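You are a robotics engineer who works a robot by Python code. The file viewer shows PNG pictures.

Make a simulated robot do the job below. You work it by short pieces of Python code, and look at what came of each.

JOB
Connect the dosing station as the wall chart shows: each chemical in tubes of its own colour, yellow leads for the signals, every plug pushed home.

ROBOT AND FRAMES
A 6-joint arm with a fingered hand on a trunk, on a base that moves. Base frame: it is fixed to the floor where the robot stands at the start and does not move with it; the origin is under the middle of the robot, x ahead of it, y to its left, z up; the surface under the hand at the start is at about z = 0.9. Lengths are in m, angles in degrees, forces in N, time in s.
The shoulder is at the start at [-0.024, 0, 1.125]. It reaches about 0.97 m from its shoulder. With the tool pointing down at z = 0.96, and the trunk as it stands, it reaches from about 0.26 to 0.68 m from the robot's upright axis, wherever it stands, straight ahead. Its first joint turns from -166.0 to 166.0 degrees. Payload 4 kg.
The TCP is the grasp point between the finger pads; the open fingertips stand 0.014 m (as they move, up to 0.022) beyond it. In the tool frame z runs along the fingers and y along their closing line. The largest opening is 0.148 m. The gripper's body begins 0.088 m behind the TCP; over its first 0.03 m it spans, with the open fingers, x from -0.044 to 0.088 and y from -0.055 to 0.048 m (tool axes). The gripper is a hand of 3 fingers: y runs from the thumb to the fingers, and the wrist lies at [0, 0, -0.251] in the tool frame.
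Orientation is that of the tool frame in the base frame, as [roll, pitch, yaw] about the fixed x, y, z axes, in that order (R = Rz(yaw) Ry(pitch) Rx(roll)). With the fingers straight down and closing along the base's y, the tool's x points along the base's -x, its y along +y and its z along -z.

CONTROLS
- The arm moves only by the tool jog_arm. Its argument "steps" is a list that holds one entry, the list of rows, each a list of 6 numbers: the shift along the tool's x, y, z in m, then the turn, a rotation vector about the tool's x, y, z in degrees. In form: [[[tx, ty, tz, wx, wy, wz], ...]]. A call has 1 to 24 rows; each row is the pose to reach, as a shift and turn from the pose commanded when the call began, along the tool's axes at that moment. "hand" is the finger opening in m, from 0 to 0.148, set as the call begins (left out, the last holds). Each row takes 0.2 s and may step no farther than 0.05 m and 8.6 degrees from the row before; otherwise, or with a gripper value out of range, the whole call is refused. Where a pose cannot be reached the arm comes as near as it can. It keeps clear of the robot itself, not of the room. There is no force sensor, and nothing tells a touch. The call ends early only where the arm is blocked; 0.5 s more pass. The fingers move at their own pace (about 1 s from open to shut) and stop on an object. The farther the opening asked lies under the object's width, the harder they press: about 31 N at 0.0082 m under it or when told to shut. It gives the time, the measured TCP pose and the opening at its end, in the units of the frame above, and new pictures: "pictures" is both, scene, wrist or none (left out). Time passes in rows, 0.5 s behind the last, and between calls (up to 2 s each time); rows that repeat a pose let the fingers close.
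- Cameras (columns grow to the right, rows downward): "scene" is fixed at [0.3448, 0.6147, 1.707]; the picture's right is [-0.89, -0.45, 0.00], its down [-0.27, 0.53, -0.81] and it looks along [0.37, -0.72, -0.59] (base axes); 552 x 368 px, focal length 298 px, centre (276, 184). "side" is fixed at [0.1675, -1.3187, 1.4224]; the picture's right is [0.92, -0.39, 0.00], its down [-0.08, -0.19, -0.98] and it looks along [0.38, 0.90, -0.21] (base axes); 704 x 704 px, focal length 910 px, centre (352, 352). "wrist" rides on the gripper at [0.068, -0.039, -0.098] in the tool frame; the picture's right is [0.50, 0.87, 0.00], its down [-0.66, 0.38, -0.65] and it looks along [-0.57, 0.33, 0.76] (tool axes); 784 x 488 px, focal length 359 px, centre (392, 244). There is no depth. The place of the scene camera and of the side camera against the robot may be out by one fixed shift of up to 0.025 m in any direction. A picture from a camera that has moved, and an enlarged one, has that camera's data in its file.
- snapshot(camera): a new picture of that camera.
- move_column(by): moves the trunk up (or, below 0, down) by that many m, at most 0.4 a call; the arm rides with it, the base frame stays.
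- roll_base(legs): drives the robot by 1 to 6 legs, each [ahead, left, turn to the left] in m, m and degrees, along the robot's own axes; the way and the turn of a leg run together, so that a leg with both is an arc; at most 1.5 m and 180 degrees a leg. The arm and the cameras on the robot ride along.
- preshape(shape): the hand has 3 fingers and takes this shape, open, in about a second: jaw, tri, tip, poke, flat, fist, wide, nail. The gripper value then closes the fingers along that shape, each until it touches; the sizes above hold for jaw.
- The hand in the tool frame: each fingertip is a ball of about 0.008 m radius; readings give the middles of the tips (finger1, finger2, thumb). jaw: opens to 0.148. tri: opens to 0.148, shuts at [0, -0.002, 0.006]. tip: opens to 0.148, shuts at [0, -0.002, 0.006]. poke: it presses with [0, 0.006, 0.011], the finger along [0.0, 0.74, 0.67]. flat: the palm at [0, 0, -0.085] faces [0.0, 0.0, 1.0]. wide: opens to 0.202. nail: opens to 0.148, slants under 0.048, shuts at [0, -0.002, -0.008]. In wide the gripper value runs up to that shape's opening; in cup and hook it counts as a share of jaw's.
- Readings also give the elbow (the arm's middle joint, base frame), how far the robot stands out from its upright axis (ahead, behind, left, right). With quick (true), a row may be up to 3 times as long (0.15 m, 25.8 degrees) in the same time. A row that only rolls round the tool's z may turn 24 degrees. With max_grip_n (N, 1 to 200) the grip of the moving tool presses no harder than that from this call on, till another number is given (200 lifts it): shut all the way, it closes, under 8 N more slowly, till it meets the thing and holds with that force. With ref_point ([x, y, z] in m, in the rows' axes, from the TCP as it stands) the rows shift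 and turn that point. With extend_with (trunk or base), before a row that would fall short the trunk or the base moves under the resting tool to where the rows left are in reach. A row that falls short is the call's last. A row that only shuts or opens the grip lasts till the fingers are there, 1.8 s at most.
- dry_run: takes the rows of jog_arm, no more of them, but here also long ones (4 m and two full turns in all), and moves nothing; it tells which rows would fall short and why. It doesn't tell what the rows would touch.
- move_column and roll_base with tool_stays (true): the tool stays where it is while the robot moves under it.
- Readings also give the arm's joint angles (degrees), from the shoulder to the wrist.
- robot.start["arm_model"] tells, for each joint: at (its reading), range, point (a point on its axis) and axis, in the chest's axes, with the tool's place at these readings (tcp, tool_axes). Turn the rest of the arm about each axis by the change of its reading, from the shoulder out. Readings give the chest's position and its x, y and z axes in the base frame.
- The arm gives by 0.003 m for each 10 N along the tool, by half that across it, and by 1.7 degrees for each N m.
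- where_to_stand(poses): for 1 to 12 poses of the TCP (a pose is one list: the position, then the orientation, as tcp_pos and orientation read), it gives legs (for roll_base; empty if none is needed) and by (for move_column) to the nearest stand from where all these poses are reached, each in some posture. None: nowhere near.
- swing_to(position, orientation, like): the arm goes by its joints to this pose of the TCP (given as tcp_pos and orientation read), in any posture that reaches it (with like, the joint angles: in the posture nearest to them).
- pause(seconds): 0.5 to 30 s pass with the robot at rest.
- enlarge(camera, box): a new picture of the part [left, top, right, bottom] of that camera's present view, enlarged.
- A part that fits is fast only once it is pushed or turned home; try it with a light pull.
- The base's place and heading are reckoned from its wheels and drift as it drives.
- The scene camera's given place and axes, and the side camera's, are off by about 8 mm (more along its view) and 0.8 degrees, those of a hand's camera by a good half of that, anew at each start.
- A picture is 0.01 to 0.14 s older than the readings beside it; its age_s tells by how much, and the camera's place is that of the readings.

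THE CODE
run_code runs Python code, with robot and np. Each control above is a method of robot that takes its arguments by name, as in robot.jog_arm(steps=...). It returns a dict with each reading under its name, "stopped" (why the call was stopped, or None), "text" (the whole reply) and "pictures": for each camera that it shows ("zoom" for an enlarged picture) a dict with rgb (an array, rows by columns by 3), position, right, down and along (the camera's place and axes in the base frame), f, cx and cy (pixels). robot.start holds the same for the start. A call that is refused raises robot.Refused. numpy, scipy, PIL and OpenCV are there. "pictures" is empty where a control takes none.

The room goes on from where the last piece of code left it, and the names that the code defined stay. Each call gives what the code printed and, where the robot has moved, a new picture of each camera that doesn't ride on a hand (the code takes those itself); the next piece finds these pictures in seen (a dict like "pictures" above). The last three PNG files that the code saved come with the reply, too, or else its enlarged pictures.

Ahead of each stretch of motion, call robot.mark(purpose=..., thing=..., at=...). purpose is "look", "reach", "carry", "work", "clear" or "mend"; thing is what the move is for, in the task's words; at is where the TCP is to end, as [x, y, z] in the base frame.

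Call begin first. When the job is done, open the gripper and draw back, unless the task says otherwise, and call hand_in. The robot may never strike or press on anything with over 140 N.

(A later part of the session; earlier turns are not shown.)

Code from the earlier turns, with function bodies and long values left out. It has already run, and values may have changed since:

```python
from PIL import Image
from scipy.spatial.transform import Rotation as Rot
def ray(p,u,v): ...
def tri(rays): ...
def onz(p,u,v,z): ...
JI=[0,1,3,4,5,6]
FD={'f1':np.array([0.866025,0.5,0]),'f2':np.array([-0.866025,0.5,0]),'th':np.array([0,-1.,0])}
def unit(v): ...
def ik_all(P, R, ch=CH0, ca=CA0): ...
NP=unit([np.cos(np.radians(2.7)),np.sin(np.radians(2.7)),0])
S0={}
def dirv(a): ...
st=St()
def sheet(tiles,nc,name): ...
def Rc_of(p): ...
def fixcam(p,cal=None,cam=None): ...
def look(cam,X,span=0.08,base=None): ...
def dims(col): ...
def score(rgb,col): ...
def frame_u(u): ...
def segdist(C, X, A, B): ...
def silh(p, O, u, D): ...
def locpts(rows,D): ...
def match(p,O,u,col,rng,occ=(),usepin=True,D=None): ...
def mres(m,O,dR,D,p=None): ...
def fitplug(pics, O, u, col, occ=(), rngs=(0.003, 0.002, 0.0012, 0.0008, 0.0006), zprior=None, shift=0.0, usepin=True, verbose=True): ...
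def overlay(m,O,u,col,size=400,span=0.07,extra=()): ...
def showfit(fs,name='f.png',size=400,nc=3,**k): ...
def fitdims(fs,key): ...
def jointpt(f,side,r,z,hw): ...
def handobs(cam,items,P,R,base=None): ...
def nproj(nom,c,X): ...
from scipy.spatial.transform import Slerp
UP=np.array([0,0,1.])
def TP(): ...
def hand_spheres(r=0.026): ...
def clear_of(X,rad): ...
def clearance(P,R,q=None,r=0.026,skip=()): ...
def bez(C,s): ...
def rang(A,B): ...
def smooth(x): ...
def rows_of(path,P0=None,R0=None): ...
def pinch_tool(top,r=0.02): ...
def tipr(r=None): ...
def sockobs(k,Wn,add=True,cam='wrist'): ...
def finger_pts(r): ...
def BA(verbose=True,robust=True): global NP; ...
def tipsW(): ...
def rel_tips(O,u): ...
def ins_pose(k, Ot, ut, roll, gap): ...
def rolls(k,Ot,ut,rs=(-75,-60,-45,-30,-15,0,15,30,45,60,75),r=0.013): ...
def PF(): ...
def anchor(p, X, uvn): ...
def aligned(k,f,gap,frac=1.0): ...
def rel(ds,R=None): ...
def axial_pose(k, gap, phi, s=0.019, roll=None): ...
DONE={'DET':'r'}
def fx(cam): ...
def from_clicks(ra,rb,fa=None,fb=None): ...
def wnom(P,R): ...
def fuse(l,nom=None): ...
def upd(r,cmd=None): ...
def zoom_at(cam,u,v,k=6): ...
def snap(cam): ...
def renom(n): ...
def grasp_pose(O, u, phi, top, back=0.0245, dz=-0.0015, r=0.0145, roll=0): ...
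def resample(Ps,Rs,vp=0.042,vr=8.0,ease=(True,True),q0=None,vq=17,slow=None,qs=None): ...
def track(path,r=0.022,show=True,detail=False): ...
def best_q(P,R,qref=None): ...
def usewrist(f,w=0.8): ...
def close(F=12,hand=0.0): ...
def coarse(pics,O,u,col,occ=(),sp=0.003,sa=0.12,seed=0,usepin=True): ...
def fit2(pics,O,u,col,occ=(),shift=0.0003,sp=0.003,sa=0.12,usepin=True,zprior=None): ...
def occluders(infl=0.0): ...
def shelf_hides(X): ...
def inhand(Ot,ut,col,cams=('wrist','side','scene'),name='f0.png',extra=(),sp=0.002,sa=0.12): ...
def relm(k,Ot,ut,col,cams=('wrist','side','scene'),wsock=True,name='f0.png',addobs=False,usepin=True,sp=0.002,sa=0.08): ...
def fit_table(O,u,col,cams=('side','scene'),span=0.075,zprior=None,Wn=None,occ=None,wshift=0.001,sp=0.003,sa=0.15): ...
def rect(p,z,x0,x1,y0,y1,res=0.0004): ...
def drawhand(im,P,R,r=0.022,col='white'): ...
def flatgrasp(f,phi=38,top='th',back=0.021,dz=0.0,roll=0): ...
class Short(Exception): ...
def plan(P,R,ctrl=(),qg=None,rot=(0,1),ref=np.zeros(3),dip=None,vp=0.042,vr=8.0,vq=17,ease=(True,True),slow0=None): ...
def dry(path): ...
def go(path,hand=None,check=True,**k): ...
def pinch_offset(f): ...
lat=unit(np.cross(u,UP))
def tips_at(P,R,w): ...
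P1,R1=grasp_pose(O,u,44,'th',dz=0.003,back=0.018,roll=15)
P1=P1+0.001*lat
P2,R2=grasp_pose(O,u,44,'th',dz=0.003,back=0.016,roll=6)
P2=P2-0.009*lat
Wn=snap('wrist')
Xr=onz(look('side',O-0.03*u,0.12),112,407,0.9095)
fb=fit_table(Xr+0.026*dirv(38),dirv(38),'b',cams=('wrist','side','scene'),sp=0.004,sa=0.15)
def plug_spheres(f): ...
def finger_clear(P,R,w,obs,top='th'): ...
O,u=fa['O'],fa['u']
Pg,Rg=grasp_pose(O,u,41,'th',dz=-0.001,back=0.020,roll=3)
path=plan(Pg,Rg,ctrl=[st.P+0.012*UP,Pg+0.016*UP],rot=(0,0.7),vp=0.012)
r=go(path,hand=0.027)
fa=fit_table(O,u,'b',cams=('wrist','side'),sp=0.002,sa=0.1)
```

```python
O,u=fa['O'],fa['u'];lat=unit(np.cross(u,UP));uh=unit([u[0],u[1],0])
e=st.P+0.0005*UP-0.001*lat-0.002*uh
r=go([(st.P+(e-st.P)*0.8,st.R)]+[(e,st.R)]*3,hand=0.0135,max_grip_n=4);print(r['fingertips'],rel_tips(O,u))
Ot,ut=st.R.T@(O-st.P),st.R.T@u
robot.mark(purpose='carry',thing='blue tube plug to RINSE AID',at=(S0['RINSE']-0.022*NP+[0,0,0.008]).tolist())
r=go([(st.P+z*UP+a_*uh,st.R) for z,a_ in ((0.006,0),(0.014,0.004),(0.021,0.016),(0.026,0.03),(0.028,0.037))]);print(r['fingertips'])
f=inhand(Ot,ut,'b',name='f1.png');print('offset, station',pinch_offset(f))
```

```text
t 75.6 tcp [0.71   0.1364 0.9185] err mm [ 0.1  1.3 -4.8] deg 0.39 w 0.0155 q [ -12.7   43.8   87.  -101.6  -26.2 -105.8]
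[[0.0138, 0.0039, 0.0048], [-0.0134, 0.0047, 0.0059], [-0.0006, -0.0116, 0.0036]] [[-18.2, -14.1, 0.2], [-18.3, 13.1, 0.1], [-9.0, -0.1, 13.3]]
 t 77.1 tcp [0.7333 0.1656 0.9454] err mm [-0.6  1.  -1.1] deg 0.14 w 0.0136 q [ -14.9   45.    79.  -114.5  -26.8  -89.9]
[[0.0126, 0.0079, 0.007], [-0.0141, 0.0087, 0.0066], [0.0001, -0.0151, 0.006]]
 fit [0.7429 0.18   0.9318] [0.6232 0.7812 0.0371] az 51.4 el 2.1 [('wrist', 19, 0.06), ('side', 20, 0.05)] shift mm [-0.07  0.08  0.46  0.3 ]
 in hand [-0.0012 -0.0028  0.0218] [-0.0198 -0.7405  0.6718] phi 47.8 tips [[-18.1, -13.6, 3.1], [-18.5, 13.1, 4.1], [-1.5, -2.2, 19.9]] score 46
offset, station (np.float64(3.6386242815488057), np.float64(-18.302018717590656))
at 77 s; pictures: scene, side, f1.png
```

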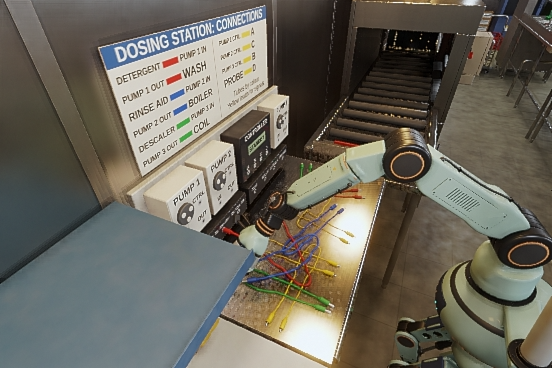

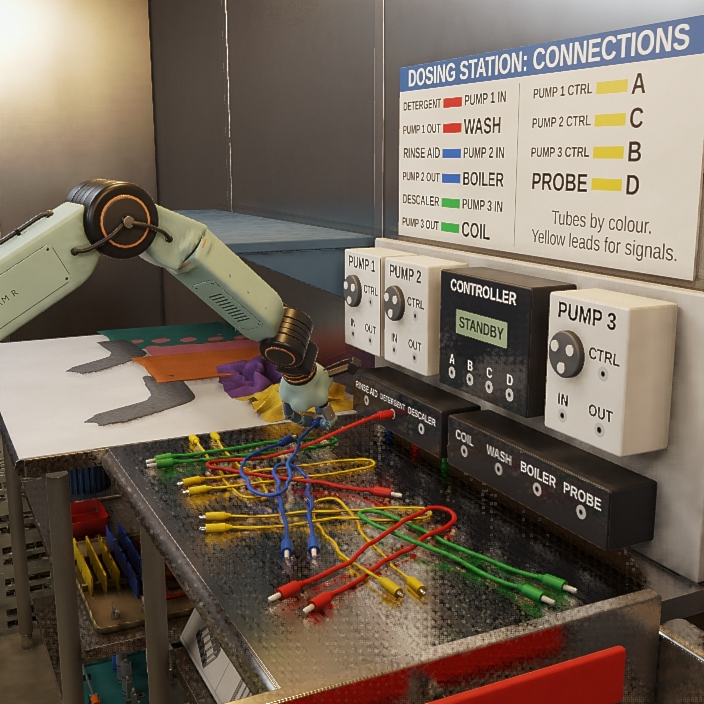

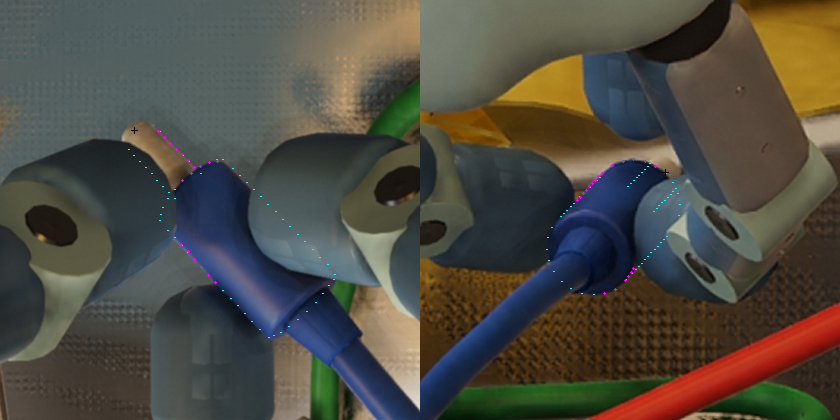

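```python
Ot,ut=f['Ot'],f['ut']
P,R=ins_pose('RINSE',Ot,ut,8,0.028);qg=best_q(P,R);Oend=P+R@Ot
path=plan(P,R,ctrl=[f['O']+[0.01,0.0,0.02],Oend-0.025*NP+[0,0,0.0]],qg=qg,ref=Ot,rot=(0,0.95));track(path,r=0.012)
assert dry(path)
r=close(4,0.010)
f=inhand(Ot,ut,'b',name='f1.png');print('offset, station',pinch_offset(f))
assert f['score']>20 and pinch_offset(f)[0]<5.5
Ot,ut=f['Ot'],f['ut']
P,R=ins_pose('RINSE',Ot,ut,8,0.028);qg=best_q(P,R);Oend=P+R@Ot
path=plan(P,R,ctrl=[f['O']+[0.01,0.0,0.02],Oend-0.025*NP+[0,0,0.0]],qg=qg,ref=Ot,rot=(0,0.95));track(path,r=0.012)
r=go(path);print(r['fingertips'])
f=relm('RINSE',Ot,ut,'b',addobs=True,sp=0.003,sa=0.12);print(pinch_offset(f))
```

```text
rows 9 q end [ -29.   49.   65.  -53.   33. -118.] min|J6| 1 bad [] clear {'table': (0.0293, 'f1tip', 0), 'panel': (0.0218, 'thtip', 8)}
 closed t 78.3 w 0.0134 [[0.0128, 0.0049, 0.0059], [-0.0131, 0.005, 0.0048], [-0.0002, -0.0107, 0.0042]]
 fit [0.7444 0.1814 0.9347] [0.6415 0.7643 0.0652] az 50.0 el 3.7 [('wrist', 17, 0.07), ('side', 13, 0.04)] shift mm [-0.03  0.03  0.2   0.17]
 in hand [-0.0011 -0.006   0.0213] [ 0.0034 -0.7595  0.6505] phi 49.4 tips [[-18.3, -14.2, 3.9], [-19.1, 11.7, 5.9], [-7.6, -1.7, 16.0]] score 38
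offset, station (np.float64(5.046103757939918), np.float64(-18.704049406269103))
 rows 9 q end [ -29.   49.   64.  -49.   34. -123.] min|J6| 2 bad [] clear {'table': (0.0296, 'f1tip', 0), 'panel': (0.0232, 'thdip', 8)}
 t 80.5 tcp [0.7803 0.1617 0.9768] err mm [-1.6 -0.  -0.9] deg 0.59 w 0.01 q [ -28.7   49.3   63.4  -48.    34.4 -124.2]
[[0.0108, 0.0052, 0.0056], [-0.0105, 0.006, 0.0057], [-0.0001, -0.0129, 0.0052]]
 sock RINSE off mm [ 0.12 -0.35]
 fit [0.7961 0.1659 0.9688] [0.9651 0.1447 0.2183] az 8.5 el 12.6 [('wrist', 0, None), ('side', 7, 0.24)] shift mm [-0.  0. -0. -0.]
 front face rel mm [-32.01   4.05   3.45] pin tip [-16.47   5.59   6.95] yaw 5.5 pitch 12.6 phi 63.3 tips [[-16.9, -13.5, 5.7], [-16.3, 7.5, 2.0], [-0.3, -2.4, 12.6]] score -0
(np.float64(4.339385708967252), np.float64(-16.592949909689008))
at 80 s; pictures: scene, side, f1.png, f0.png
```

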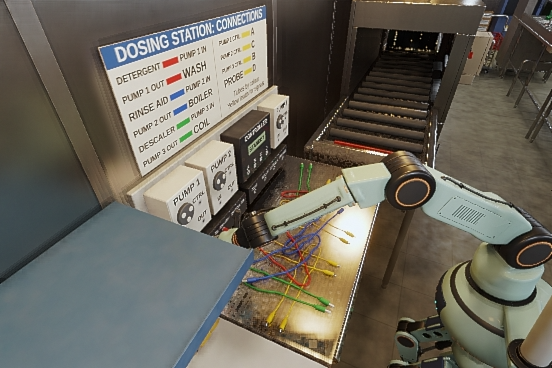

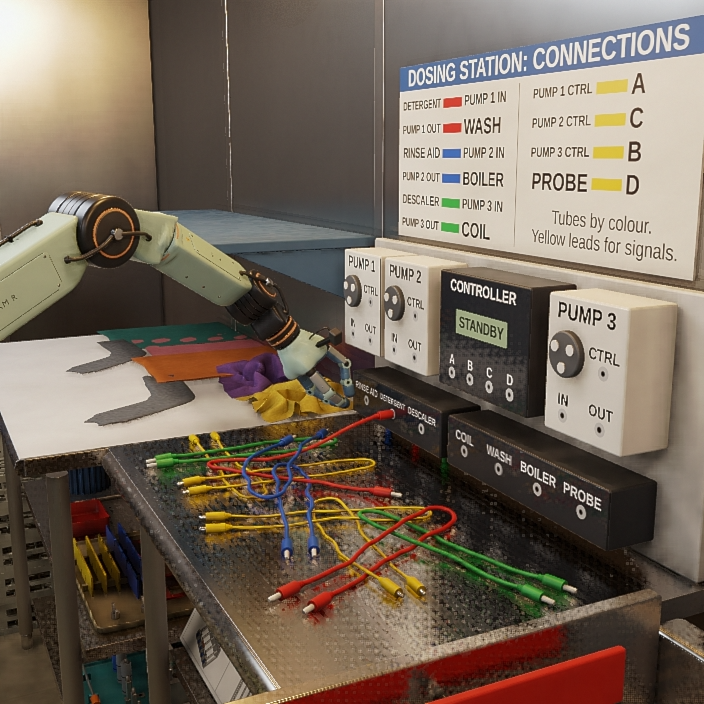

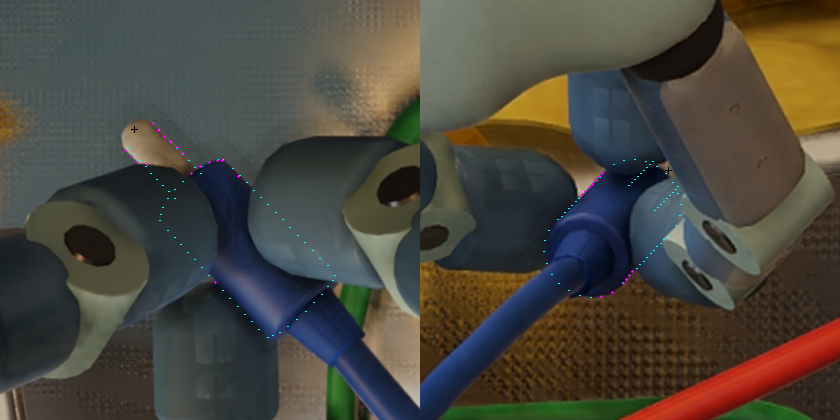

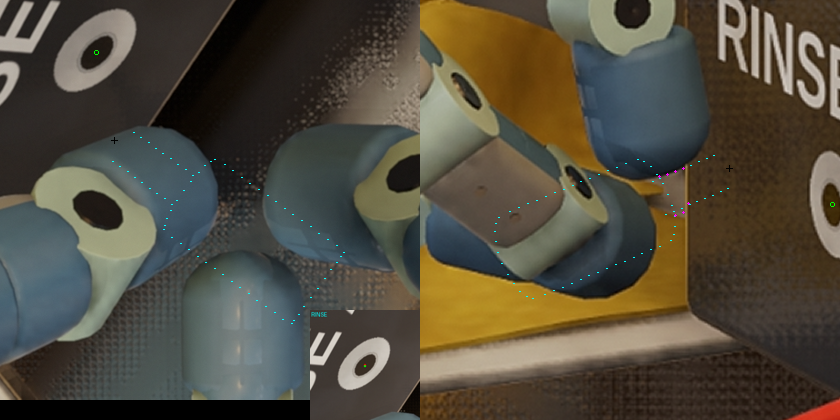

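```python
a=look('side',[0.71,0.15,0.915],0.16);Image.fromarray(a['rgb']).save('z0.png');Wn=snap('wrist');Image.fromarray(Wn['rgb']).save('w0.png')
b=look('scene',[0.63,0.07,0.91],0.28);Image.fromarray(b['rgb']).save('z1.png')
```

```text
at 80 s; pictures: z0.png, w0.png, z1.png
```

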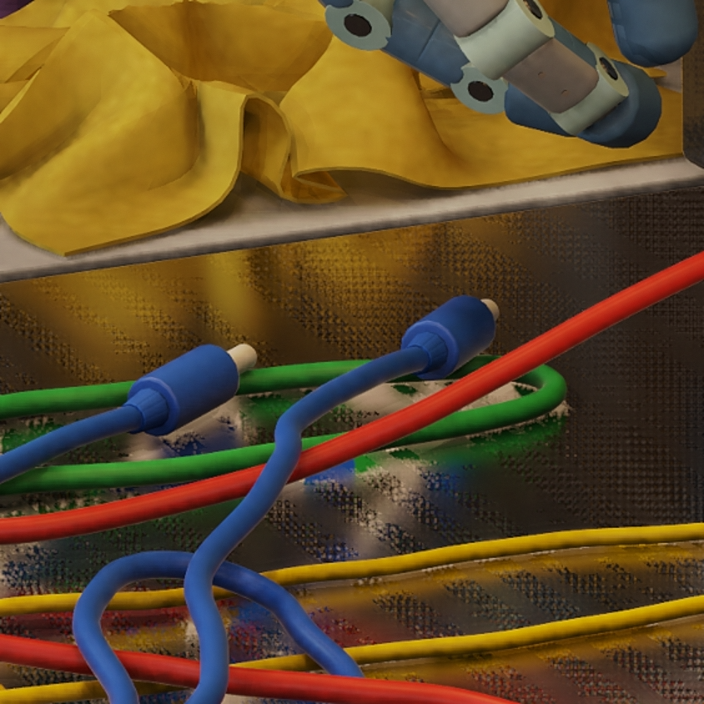

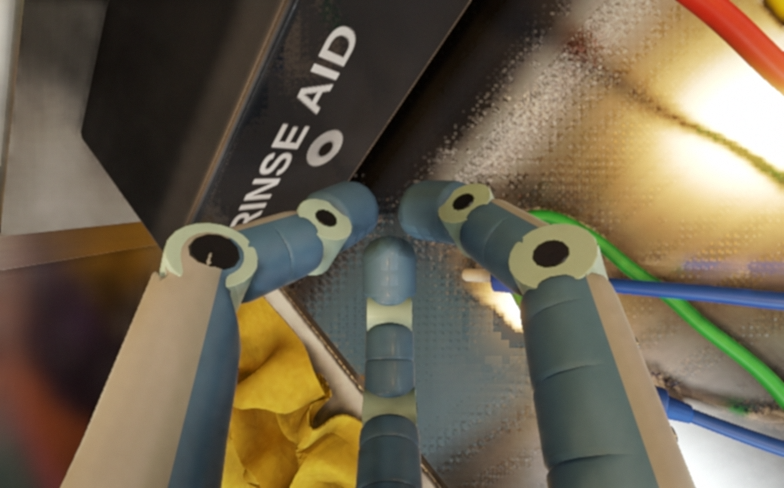

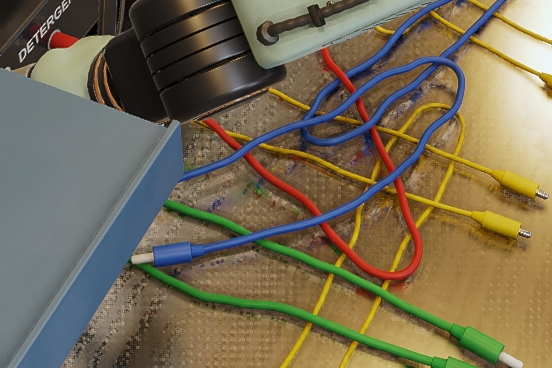

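```python
Xt2=tri([ray(a,492,309),ray(Wn,464,274)]);print(Xt2)
fa=fit_table(Xt2[0]-0.016*dirv(49),unit(dirv(49)+[0,0,-0.08]),'b',cams=('wrist','side'),Wn=Wn,sp=0.003)
Xr=tri([ray(a,160,402),ray(b,190,252)])[0]
fb=fit_table(Xr+0.026*dirv(35),dirv(35),'b',cams=('side','scene'),sp=0.003);showfit([fa,fb],'f0.png',nc=4,size=320)
O,u=fa['O'],fa['u']
Pg,Rg=grasp_pose(O,u,40,'f1',dz=0,back=0.021);Pp=Pg+0.032*UP-0.008*u;print(ik_all(Pp,Rg,st.ch,st.ca))
qg=ik_all(Pp,Rg,st.ch,st.ca)[0]
path=plan(Pp,Rg,ctrl=[st.P+[-0.035,0,0.04],Pp+[0,0,0.06]],qg=qg,rot=(0.08,0.92),vr=19,vq=20);track(path,detail=True)
print(robot.dry_run(steps=[rows_of(path)])['text'])
```

```text
(array([0.7562, 0.1763, 0.9129]), [np.float64(5.8354162898169153e-05), np.float64(5.8354162898214785e-05)])
 fit [0.7451 0.1652 0.9133] [ 0.6465  0.7607 -0.0578] az 49.6 el -3.3 [('wrist', 19, 0.04), ('side', 29, 0.03)] shift mm [0.08 0.52 0.05 0.01]
  score 44
 fit [0.6803 0.1667 0.9088] [0.7852 0.6184 0.0322] az 38.2 el 1.8 [('side', 37, 0.04), ('scene', 57, 0.13)] shift mm [-0.01  0.01 -0.04 -0.03]
  score 75
[array([-13.4648,  41.5309,   0.    ,  85.5732,  77.969 ,  24.7149, -44.7577]), array([ -13.4648,   41.5309,    0.    ,   85.5732, -102.031 ,  -24.7149,  135.2423])]
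   [0.771  0.1612 0.9868] [ -29.   47.   66.  -45.   34. -124.] [ 0.63 -0.06 -0.77]
   [0.7658 0.1606 0.9918] [ -28.   46.   66.  -37.   34. -118.] [ 0.6  -0.01 -0.8 ]
   [0.7595 0.1595 0.9971] [ -26.   44.   67.  -26.   33. -111.] [ 0.55  0.06 -0.83]
   [0.7537 0.158  1.001 ] [ -24.   43.   68.  -15.   32. -104.] [ 0.51  0.13 -0.85]
   [0.7485 0.1563 1.0033] [-22.  41.  69.  -4.  31. -97.] [ 0.48  0.2  -0.85]
   [0.7439 0.1545 1.004 ] [-21.  41.  71.   7.  30. -90.] [ 0.45  0.28 -0.85]
   [0.7398 0.1526 1.0032] [-19.  40.  73.  18.  29. -83.] [ 0.43  0.35 -0.83]
   [0.7364 0.1507 1.0007] [-17.  39.  75.  29.  29. -76.] [ 0.42  0.41 -0.81]
   [0.7335 0.1489 0.9966] [-16.  39.  78.  40.  28. -70.] [ 0.42  0.46 -0.78]
   [0.7312 0.1474 0.9909] [-15.  39.  80.  51.  27. -63.] [ 0.43  0.5  -0.75]
   [0.7294 0.146  0.9833] [-14.  39.  83.  62.  26. -56.] [ 0.45  0.53 -0.72]
   [0.7283 0.1451 0.975 ] [-14.  40.  85.  72.  25. -49.] [ 0.47  0.55 -0.69]
   [0.7278 0.1447 0.9676] [-14.  40.  86.  78.  25. -45.] [ 0.48  0.56 -0.68]
   [0.7275 0.1444 0.9553] [-13.  42.  86.  78.  25. -45.] [ 0.47  0.55 -0.69]
 rows 14 q end [-13.  42.  86.  78.  25. -45.] min|J6| 25 bad [] clear {'panel': (0.0264, 'thtip', 0)}
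would fall short: row 11, 12, 13, 14 (row 11: joint 4 at its end (1 is at the shoulder); short by 0.004 m and 94.0 degrees; another posture of the arm reaches the last pose; with extend_with the robot looks for a place from which the rows are in reach)
fingertips at the last pose, as now bent (base frame): [[0.738, 0.154, 0.961], [0.738, 0.137, 0.947], [0.721, 0.151, 0.947]]
at 80 s; pictures: scene, side, f0.png
```

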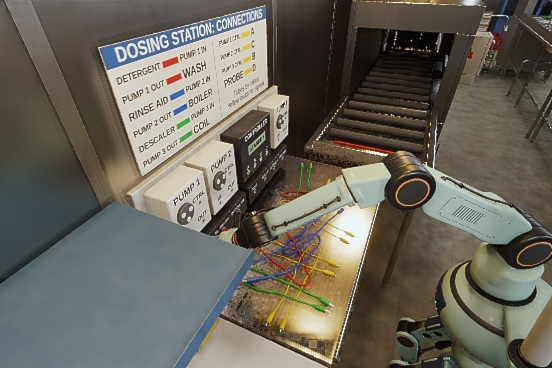

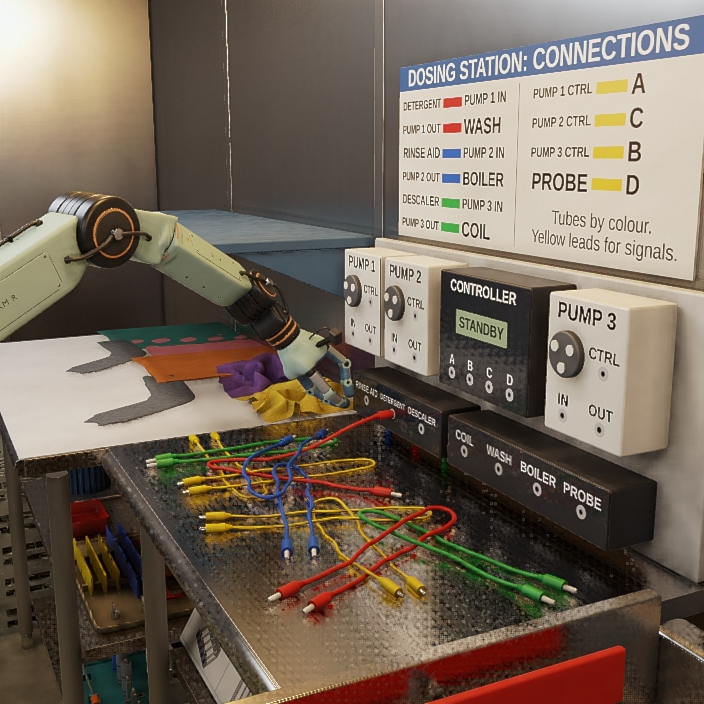

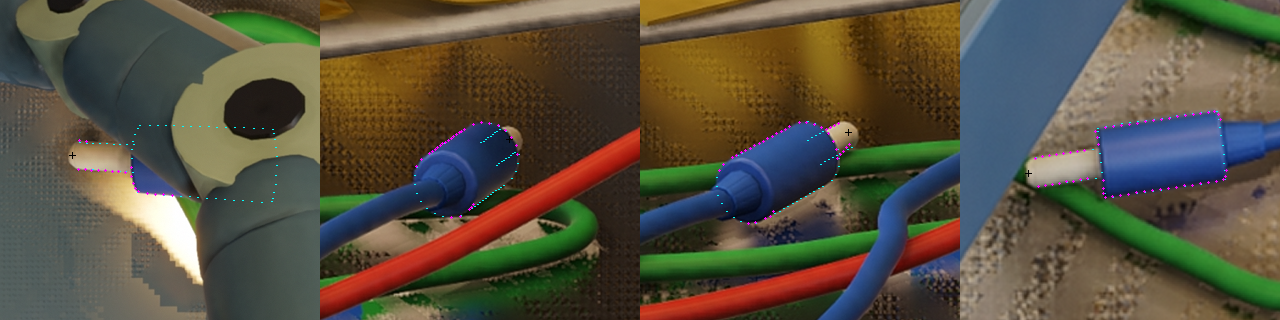

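```python
def rows_of(path,P0=None,R0=None):
    P0=st.P if P0 is None else P0;R0=st.R if R0 is None else R0;out=[];prev=np.zeros(3)
    for P,R in path:
        v=np.degrees(Rot.from_matrix(R0.T@R).as_rotvec());n=np.linalg.norm(v)
        if n>90:
            v2=v*(n-360)/n
            if np.linalg.norm(v2-prev)<np.linalg.norm(v-prev): v=v2
        prev=v;out.append(list(map(float,np.r_[R0.T@(P-P0),v])))
    return out
def go(path,hand=None,check=True,**k):
    while path:
        n=len(path) if len(path)<=24 else (len(path)+1)//2 if len(path)<=48 else 24
        part,path=path[:n],path[n:];kw=dict(k)
        if hand is not None: kw['hand']=hand
        if check and max(rang(st.R,p[1]) for p in part)>5 and not dry(part): raise Short('dry run')
        r=robot.jog_arm(steps=[rows_of(part)],**kw);upd(r)
        print(' t',r['time'],'tcp',st.P,'err mm',np.round((st.P-part[-1][0])*1e3,1),'deg',round(rang(st.R,part[-1][1]),2),'w',r['width'],'q',st.q[JI])
        if r['stopped'] or 'out of reach' in r['text']: print(r['text']);raise Short('stopped')
    return r
robot.mark(purpose='mend',thing='blue tube plug for RINSE AID',at=Pg.tolist())
r=go(path,hand=0.028,quick=True,max_grip_n=15);print(r['fingertips'])
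Wn=snap('wrist');Image.fromarray(Wn['rgb']).save('w0.png')
fa=fit_table(fa['O'],fa['u'],'b',cams=('wrist','side'),Wn=Wn,sp=0.002,sa=0.1);showfit([fa],'f0.png',nc=2)
im=rect(Wn,0.905,0.64,0.82,0.07,0.25,0.0003);drawhand(im,*grasp_pose(fa['O'],fa['u'],40,'f1',dz=0.0,back=0.021));im.save('s.png')
```

```text
t 83.7 tcp [0.7291 0.1449 0.9544] err mm [ 1.6  0.5 -0.9] deg 0.33 w 0.028 q [-13.4  41.9  85.2  78.7  24.7 -45.5]
[[0.0189, 0.0112, 0.0059], [-0.0193, 0.0107, 0.0057], [-0.0005, -0.0229, 0.0065]]
 fit [0.7451 0.1651 0.9134] [ 0.6587  0.7509 -0.047 ] az 48.7 el -2.7 [('wrist', 44, 0.09), ('side', 30, 0.04)] shift mm [-0.13  0.04 -0.01 -0.03]
  score 70
at 84 s; pictures: scene, side, w0.png, f0.png, s.png
```

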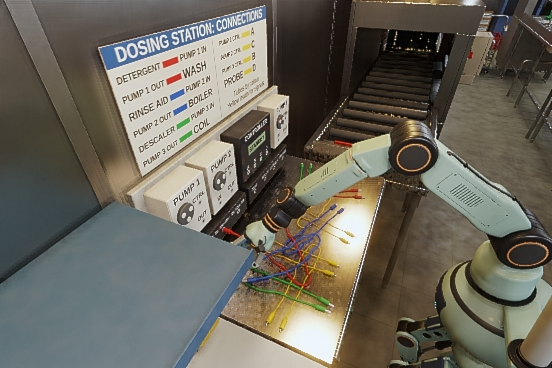

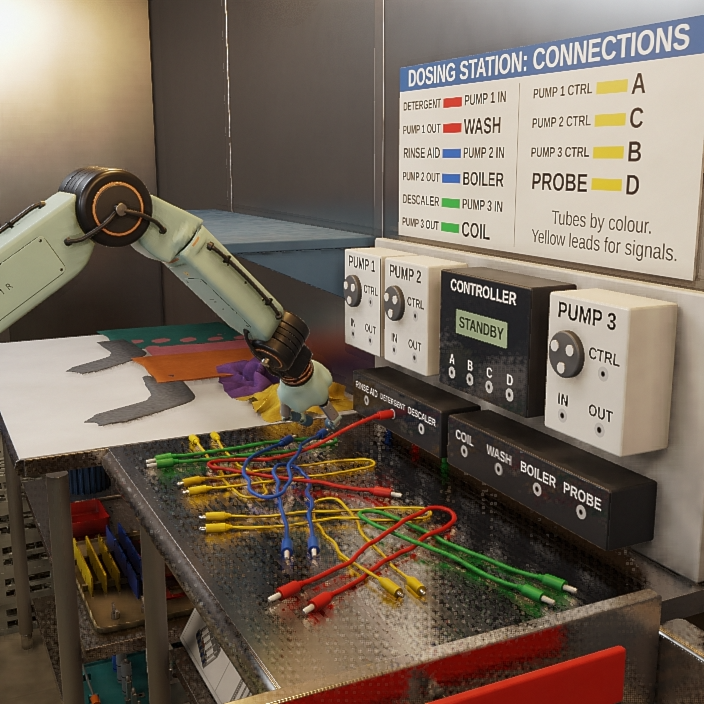

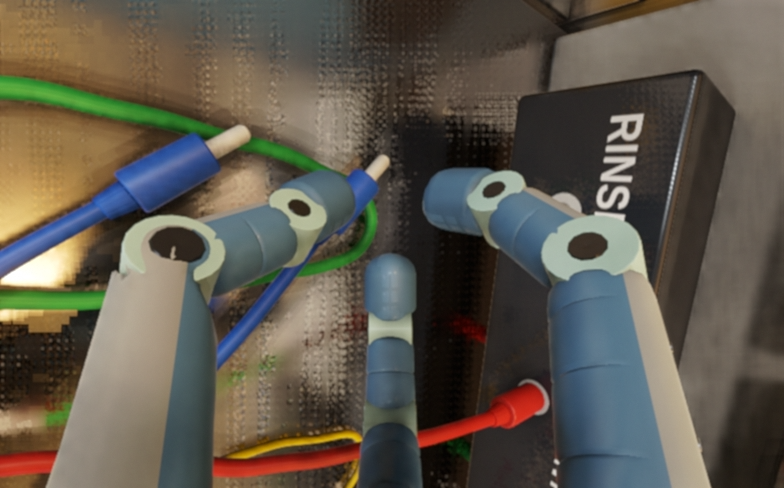

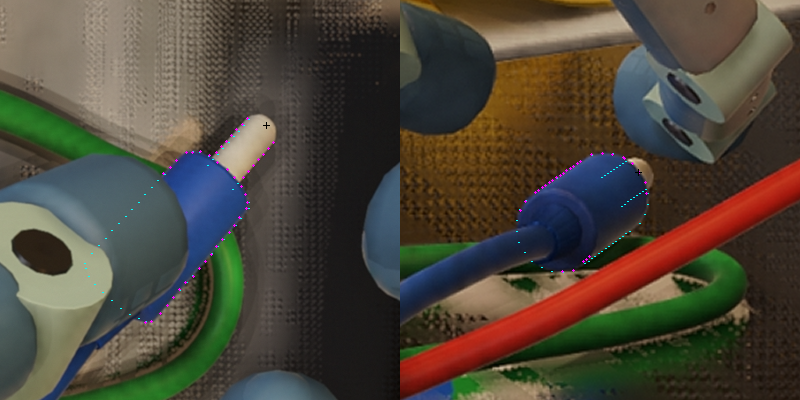

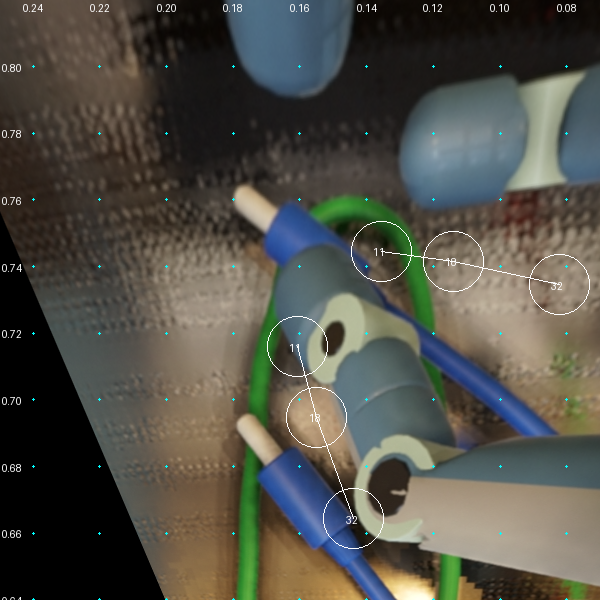

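```python
usewrist(fa,0.7)
O,u=fa['O'],fa['u']
Pg,Rg=grasp_pose(O,u,39,'f1',dz=-0.0005,back=0.020)
path=plan(Pg,Rg,ctrl=[Pg+0.02*UP],rot=(0,0.7),vp=0.02);track(path)
r=go(path);print(r['fingertips'],tipsW())
fa=fit_table(O,u,'b',cams=('wrist','side'),sp=0.002,sa=0.1);showfit([fa],'f0.png',nc=2);print(rel_tips(fa['O'],fa['u']))
```

```text
rows 4 q end [-14.  46.  85.  90.  24. -56.] min|J6| 24 bad [] clear {'table': (0.0001, 'thtip', 3)}
 t 84.9 tcp [0.7342 0.151  0.9239] err mm [ 1.4 -0.2  1.6] deg 0.31 w 0.0281 q [-13.8  45.6  84.4  88.2  24.  -54.7]
[[0.0189, 0.0112, 0.0059], [-0.0193, 0.0107, 0.0057], [-0.0005, -0.0229, 0.0065]] [[0.7469 0.1652 0.9363]
 [0.7463 0.136  0.9117]
 [0.7175 0.1615 0.9107]]
 fit [0.7454 0.1653 0.9134] [ 0.6516  0.7567 -0.0529] az 49.3 el -3.0 [('wrist', 57, 0.11), ('side', 21, 0.01)] shift mm [-0.64 -0.15  0.05 -0.03]
  score 71
[[-0.3, -1.3, 22.9], [-21.5, -19.9, -2.8], [-20.9, 18.6, -3.8]]
at 85 s; pictures: scene, side, f0.png
```

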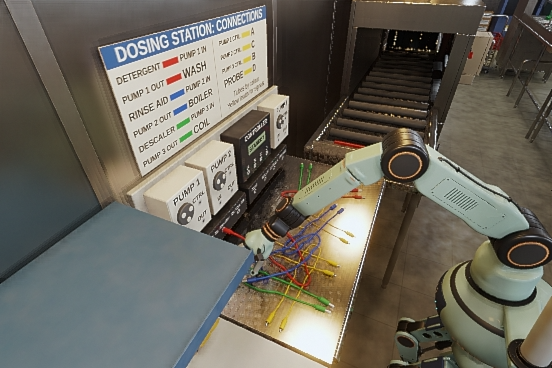

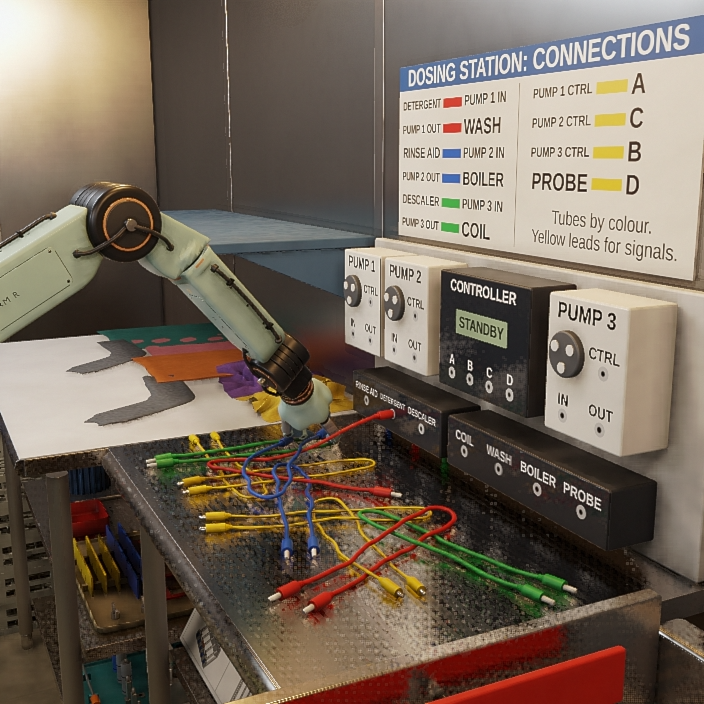

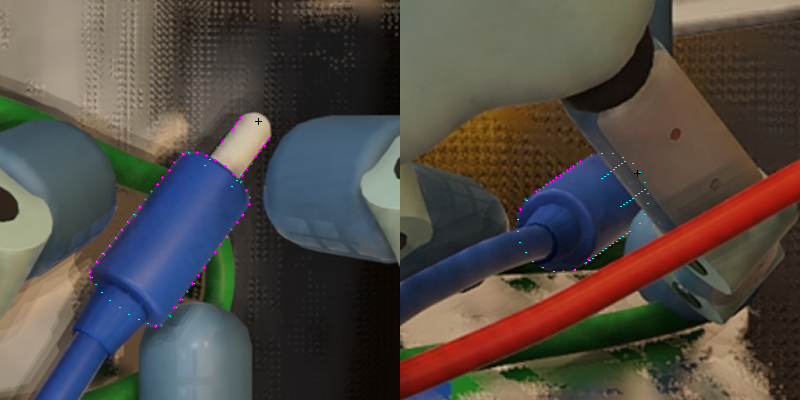

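```python
O,u=fa['O'],fa['u'];lat=unit(np.cross(u,UP));uh=unit([u[0],u[1],0])
e=st.P-0.003*UP-0.0005*lat-0.001*uh
r=go([(st.P+(e-st.P)*0.9,st.R)]+[(e,st.R)]*3,hand=0.0105,max_grip_n=15);print(r['fingertips'],rel_tips(O,u))
Ot,ut=st.R.T@(O-st.P),st.R.T@u
robot.mark(purpose='carry',thing='blue tube plug to RINSE AID',at=(S0['RINSE']-0.022*NP+[0,0,0.008]).tolist())
r=go([(st.P+z*UP+a_*uh,st.R) for z,a_ in ((0.006,0),(0.015,0.002),(0.024,0.008),(0.028,0.012))]);print(r['fingertips'])
f=inhand(Ot,ut,'b',name='f1.png');print('offset, station',pinch_offset(f))
```

```text
t 86.4 tcp [0.732  0.1511 0.9209] err mm [-1.2  0.5 -0. ] deg 0.06 w 0.0132 q [-13.8  45.8  84.7  89.4  24.  -55.9]
[[0.0091, 0.0049, 0.0038], [-0.0119, 0.0085, 0.0051], [-0.0001, -0.0128, 0.0056]] [[-10.4, 1.0, 12.1], [-19.8, -12.5, -1.5], [-19.5, 11.8, -2.1]]
 t 87.8 tcp [0.7395 0.1604 0.9484] err mm [-0.4  0.2 -0.5] deg 0.09 w 0.0123 q [-14.6  44.1  82.6  80.9  23.6 -46. ]
[[0.0091, 0.0049, 0.0038], [-0.0118, 0.0096, 0.0067], [0.0004, -0.0142, 0.0056]]
 fit [0.7524 0.1747 0.9377] [ 0.6236  0.7478 -0.2278] az 50.2 el -13.2 [('wrist', 25, 0.11), ('side', 13, 0.13)] shift mm [-0.   -0.01  0.1   0.08]
 in hand [0.0042 0.0027 0.0215] [0.4292 0.2204 0.8759] phi 28.9 tips [[-12.9, 0.8, 13.2], [-18.3, -13.5, -2.0], [-19.3, 13.2, -2.6]] score 39
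offset, station (np.float64(-2.29965267451284), np.float64(-18.776110533974702))
at 88 s; pictures: scene, side, f1.png
```

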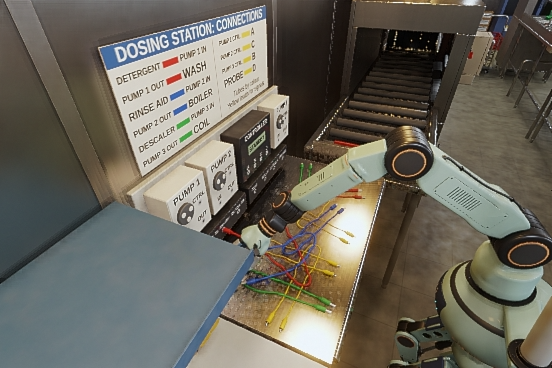

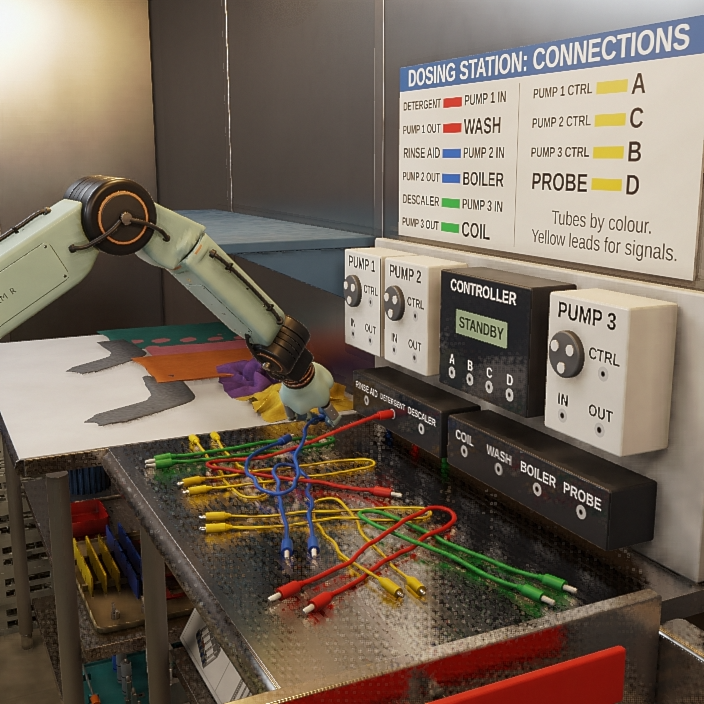

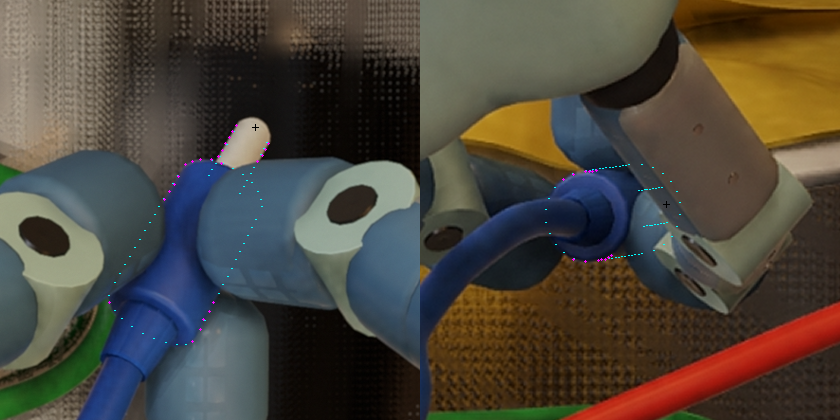

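```python
_clear_of=clear_of
EXTRA=[]
def clear_of(X,rad):
    res=_clear_of(X,rad)
    for k in DONE:
        if k==getattr(st,'target',None): continue
        d=X-S0[k]
        if np.linalg.norm(d)>0.2: continue
        a=np.clip(-d@NP,0,0.036);res['plug'+k]=np.linalg.norm(d+a*NP)-0.0075-rad
        res['tube'+k]=min(np.linalg.norm(d+a*NP+UP*b) for a,b in ((0.045,0.001),(0.06,0.005),(0.075,0.012),(0.09,0.024)))-0.003-rad
    return res
def hand_spheres(r=0.026):
    out=[]
    for f,d in FD.items():
        fp=finger_pts(r)
        for n,(a,z) in zip(('base','pip','dip','tip'),fp): out.append((f+n,d*a+[0,0,z],0.013 if n=='base' else 0.0115 if n=='pip' else 0.0095))
        out.append((f+'prox',d*(fp[0,0]+fp[1,0])/2+[0,0,(fp[0,1]+fp[1,1])/2],0.011));out.append((f+'lobe',d*0.033+[0,0,-0.105],0.018))
    out+=[('flange',np.array([0,0,-0.145]),0.036),('neck',np.array([0,0,-0.19]),0.042),('wrist',np.array([0,0,-0.251]),0.058),('cam',np.array([0.074,-0.043,-0.107]),0.02),('camarm',np.array([0.045,-0.026,-0.112]),0.01)]
    return out
def rolls(k,Ot,ut,rs=(-60,-45,-30,-15,0,15,30,45,60),r=0.012):
    print('now',st.q[JI])
    for ro in rs:
        P,R=ins_pose(k,Ot,ut,ro,0);q=best_q(P,R)
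        print(ro,None if q is None else np.round(q[JI]).astype(int),{a:b for a,b in clearance(P,R,q,r).items() if b[0]<0.02})
Ot,ut=f['Ot'],f['ut'];rolls('RINSE',Ot,ut)
```

```text
now [-14.6  44.1  82.6  80.9  23.6 -46. ]
-60 [-17  52  85 -16 -40 134] {'table': (0.0184, 'f2pip'), 'panel': (0.0007, 'f1tip')}
-45 [-19  49  85  -8 -31 114] {'panel': (0.0007, 'f1tip')}
-30 [-22  48  83  10 -24  86] {'panel': (0.0007, 'f1tip')}
-15 [-24  48  80  38 -22  48] {'panel': (0.0007, 'f1tip')}
0 [-27  50  77  62 -26  13] {'panel': (0.0007, 'f1tip')}
15 [-30  52  72  74 -34 -11] {'panel': (0.0007, 'f1tip')}
30 [-32  56  67  80 -43 -29] {'panel': (0.0007, 'f1tip')}
45 [-34  60  62  80 -51 -43] {'panel': (0.0007, 'f1tip')}
60 [-36  65  56  78 -59 -55] {'table': (0.0172, 'thpip'), 'panel': (0.0007, 'f1tip')}
at 88 s; pictures: none, as the robot has not moved
```

```python
P,R=ins_pose('RINSE',Ot,ut,15,0.030);qg=best_q(P,R);Oend=P+R@Ot
path=plan(P,R,ctrl=[f['O']+[0.01,0.0,0.02],Oend-0.025*NP+[0,0,0.0]],qg=qg,ref=Ot,rot=(0,0.95));track(path,r=0.012)
r=go(path,hand=0.0,max_grip_n=200);print(r['fingertips'])
f=relm('RINSE',Ot,ut,'b',addobs=True,sp=0.003,sa=0.15);print(pinch_offset(f))
```

```text
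rows 9 q end [-31.  49.  80.  70. -36.  -5.] min|J6| 4 bad [] clear {'tubeDET': (0.0278, 'f2pip', 0)}
 t 92.3 tcp [0.7773 0.1626 0.971 ] err mm [ 0.3 -0.4 -0. ] deg 0.2 w 0.0 q [-31.3  48.8  80.1  69.3 -36.5  -4.2]
[[0.0047, 0.0029, 0.005], [-0.0057, 0.0033, 0.0065], [0.0004, -0.0046, 0.0058]]
 sock RINSE off mm [-0.17 -0.31]
 fit [0.7989 0.1556 0.9695] [ 0.89   -0.3963  0.2254] az -24.0 el 13.0 [('wrist', 4, 0.13), ('side', 0, None)] shift mm [0. 0. 0. 0.]
 front face rel mm [-29.65  -6.41   4.18] pin tip [-15.75 -13.46   7.78] yaw -26.1 pitch 13.0 phi 44.5 tips [[-15.2, 1.0, 7.5], [-16.2, -6.8, 0.5], [-20.5, 2.2, 0.9]] score 1
(np.float64(0.4026781459401948), np.float64(-18.37992730922124))
at 92 s; pictures: scene, side, f0.png
```

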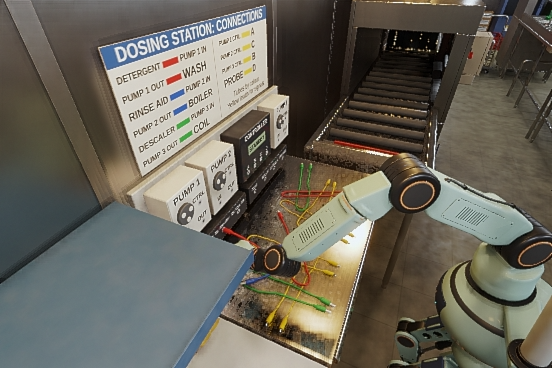

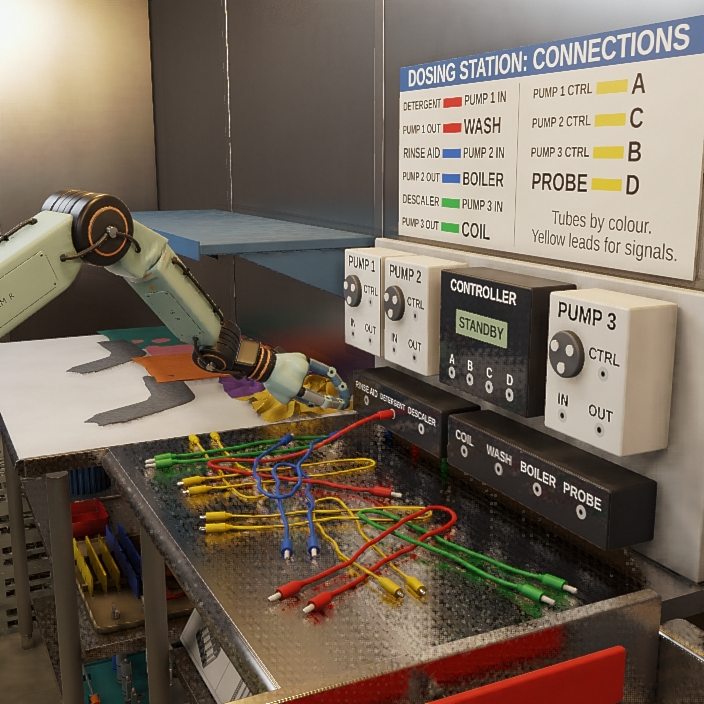

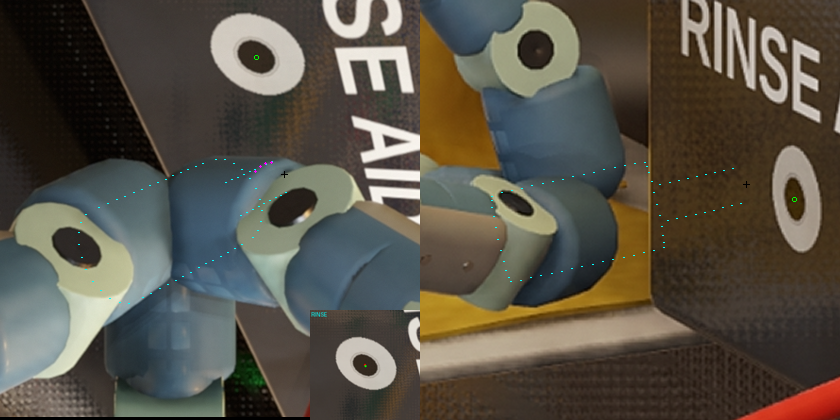

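```python
a=look('side',[0.73,0.14,0.915],0.2);Image.fromarray(a['rgb']).save('z0.png');Wn=snap('wrist');Image.fromarray(Wn['rgb']).save('w0.png')
b=look('side',[0.62,0.02,0.915],0.2);Image.fromarray(b['rgb']).save('z1.png')
print(r['text'])
```

```text
time: 92.3
tcp_pos: [0.7776, 0.1617, 0.9714]
orientation: [127.0, -39.4, 59.4]
width: 0.0
shape: jaw
fingertips: [[0.0047, 0.0029, 0.005], [-0.0057, 0.0033, 0.0065], [0.0004, -0.0046, 0.0058]]
joint angles: [-31.3, 48.8, 0.0, 80.1, 69.3, -36.5, -4.2]
elbow: [0.33, 0.0294, 1.3063]
joints allow a turn about the tool's z of: [170.0, -170.0]
trunk travel left (down, up): [-0.275, 0.042]
robot x, y, heading: [0.0684, -0.1276, -0.2]
stands out: [0.726, 0.278, 0.405, 0.26]
chest position: [0.015, -0.1291, 1.1291]
chest axes: [[0.9912, 0.0006, -0.1322], [-0.0006, 1.0, 0.0001], [0.1322, 0.0, 0.9912]]
at 92 s; pictures: z0.png, w0.png, z1.png
```

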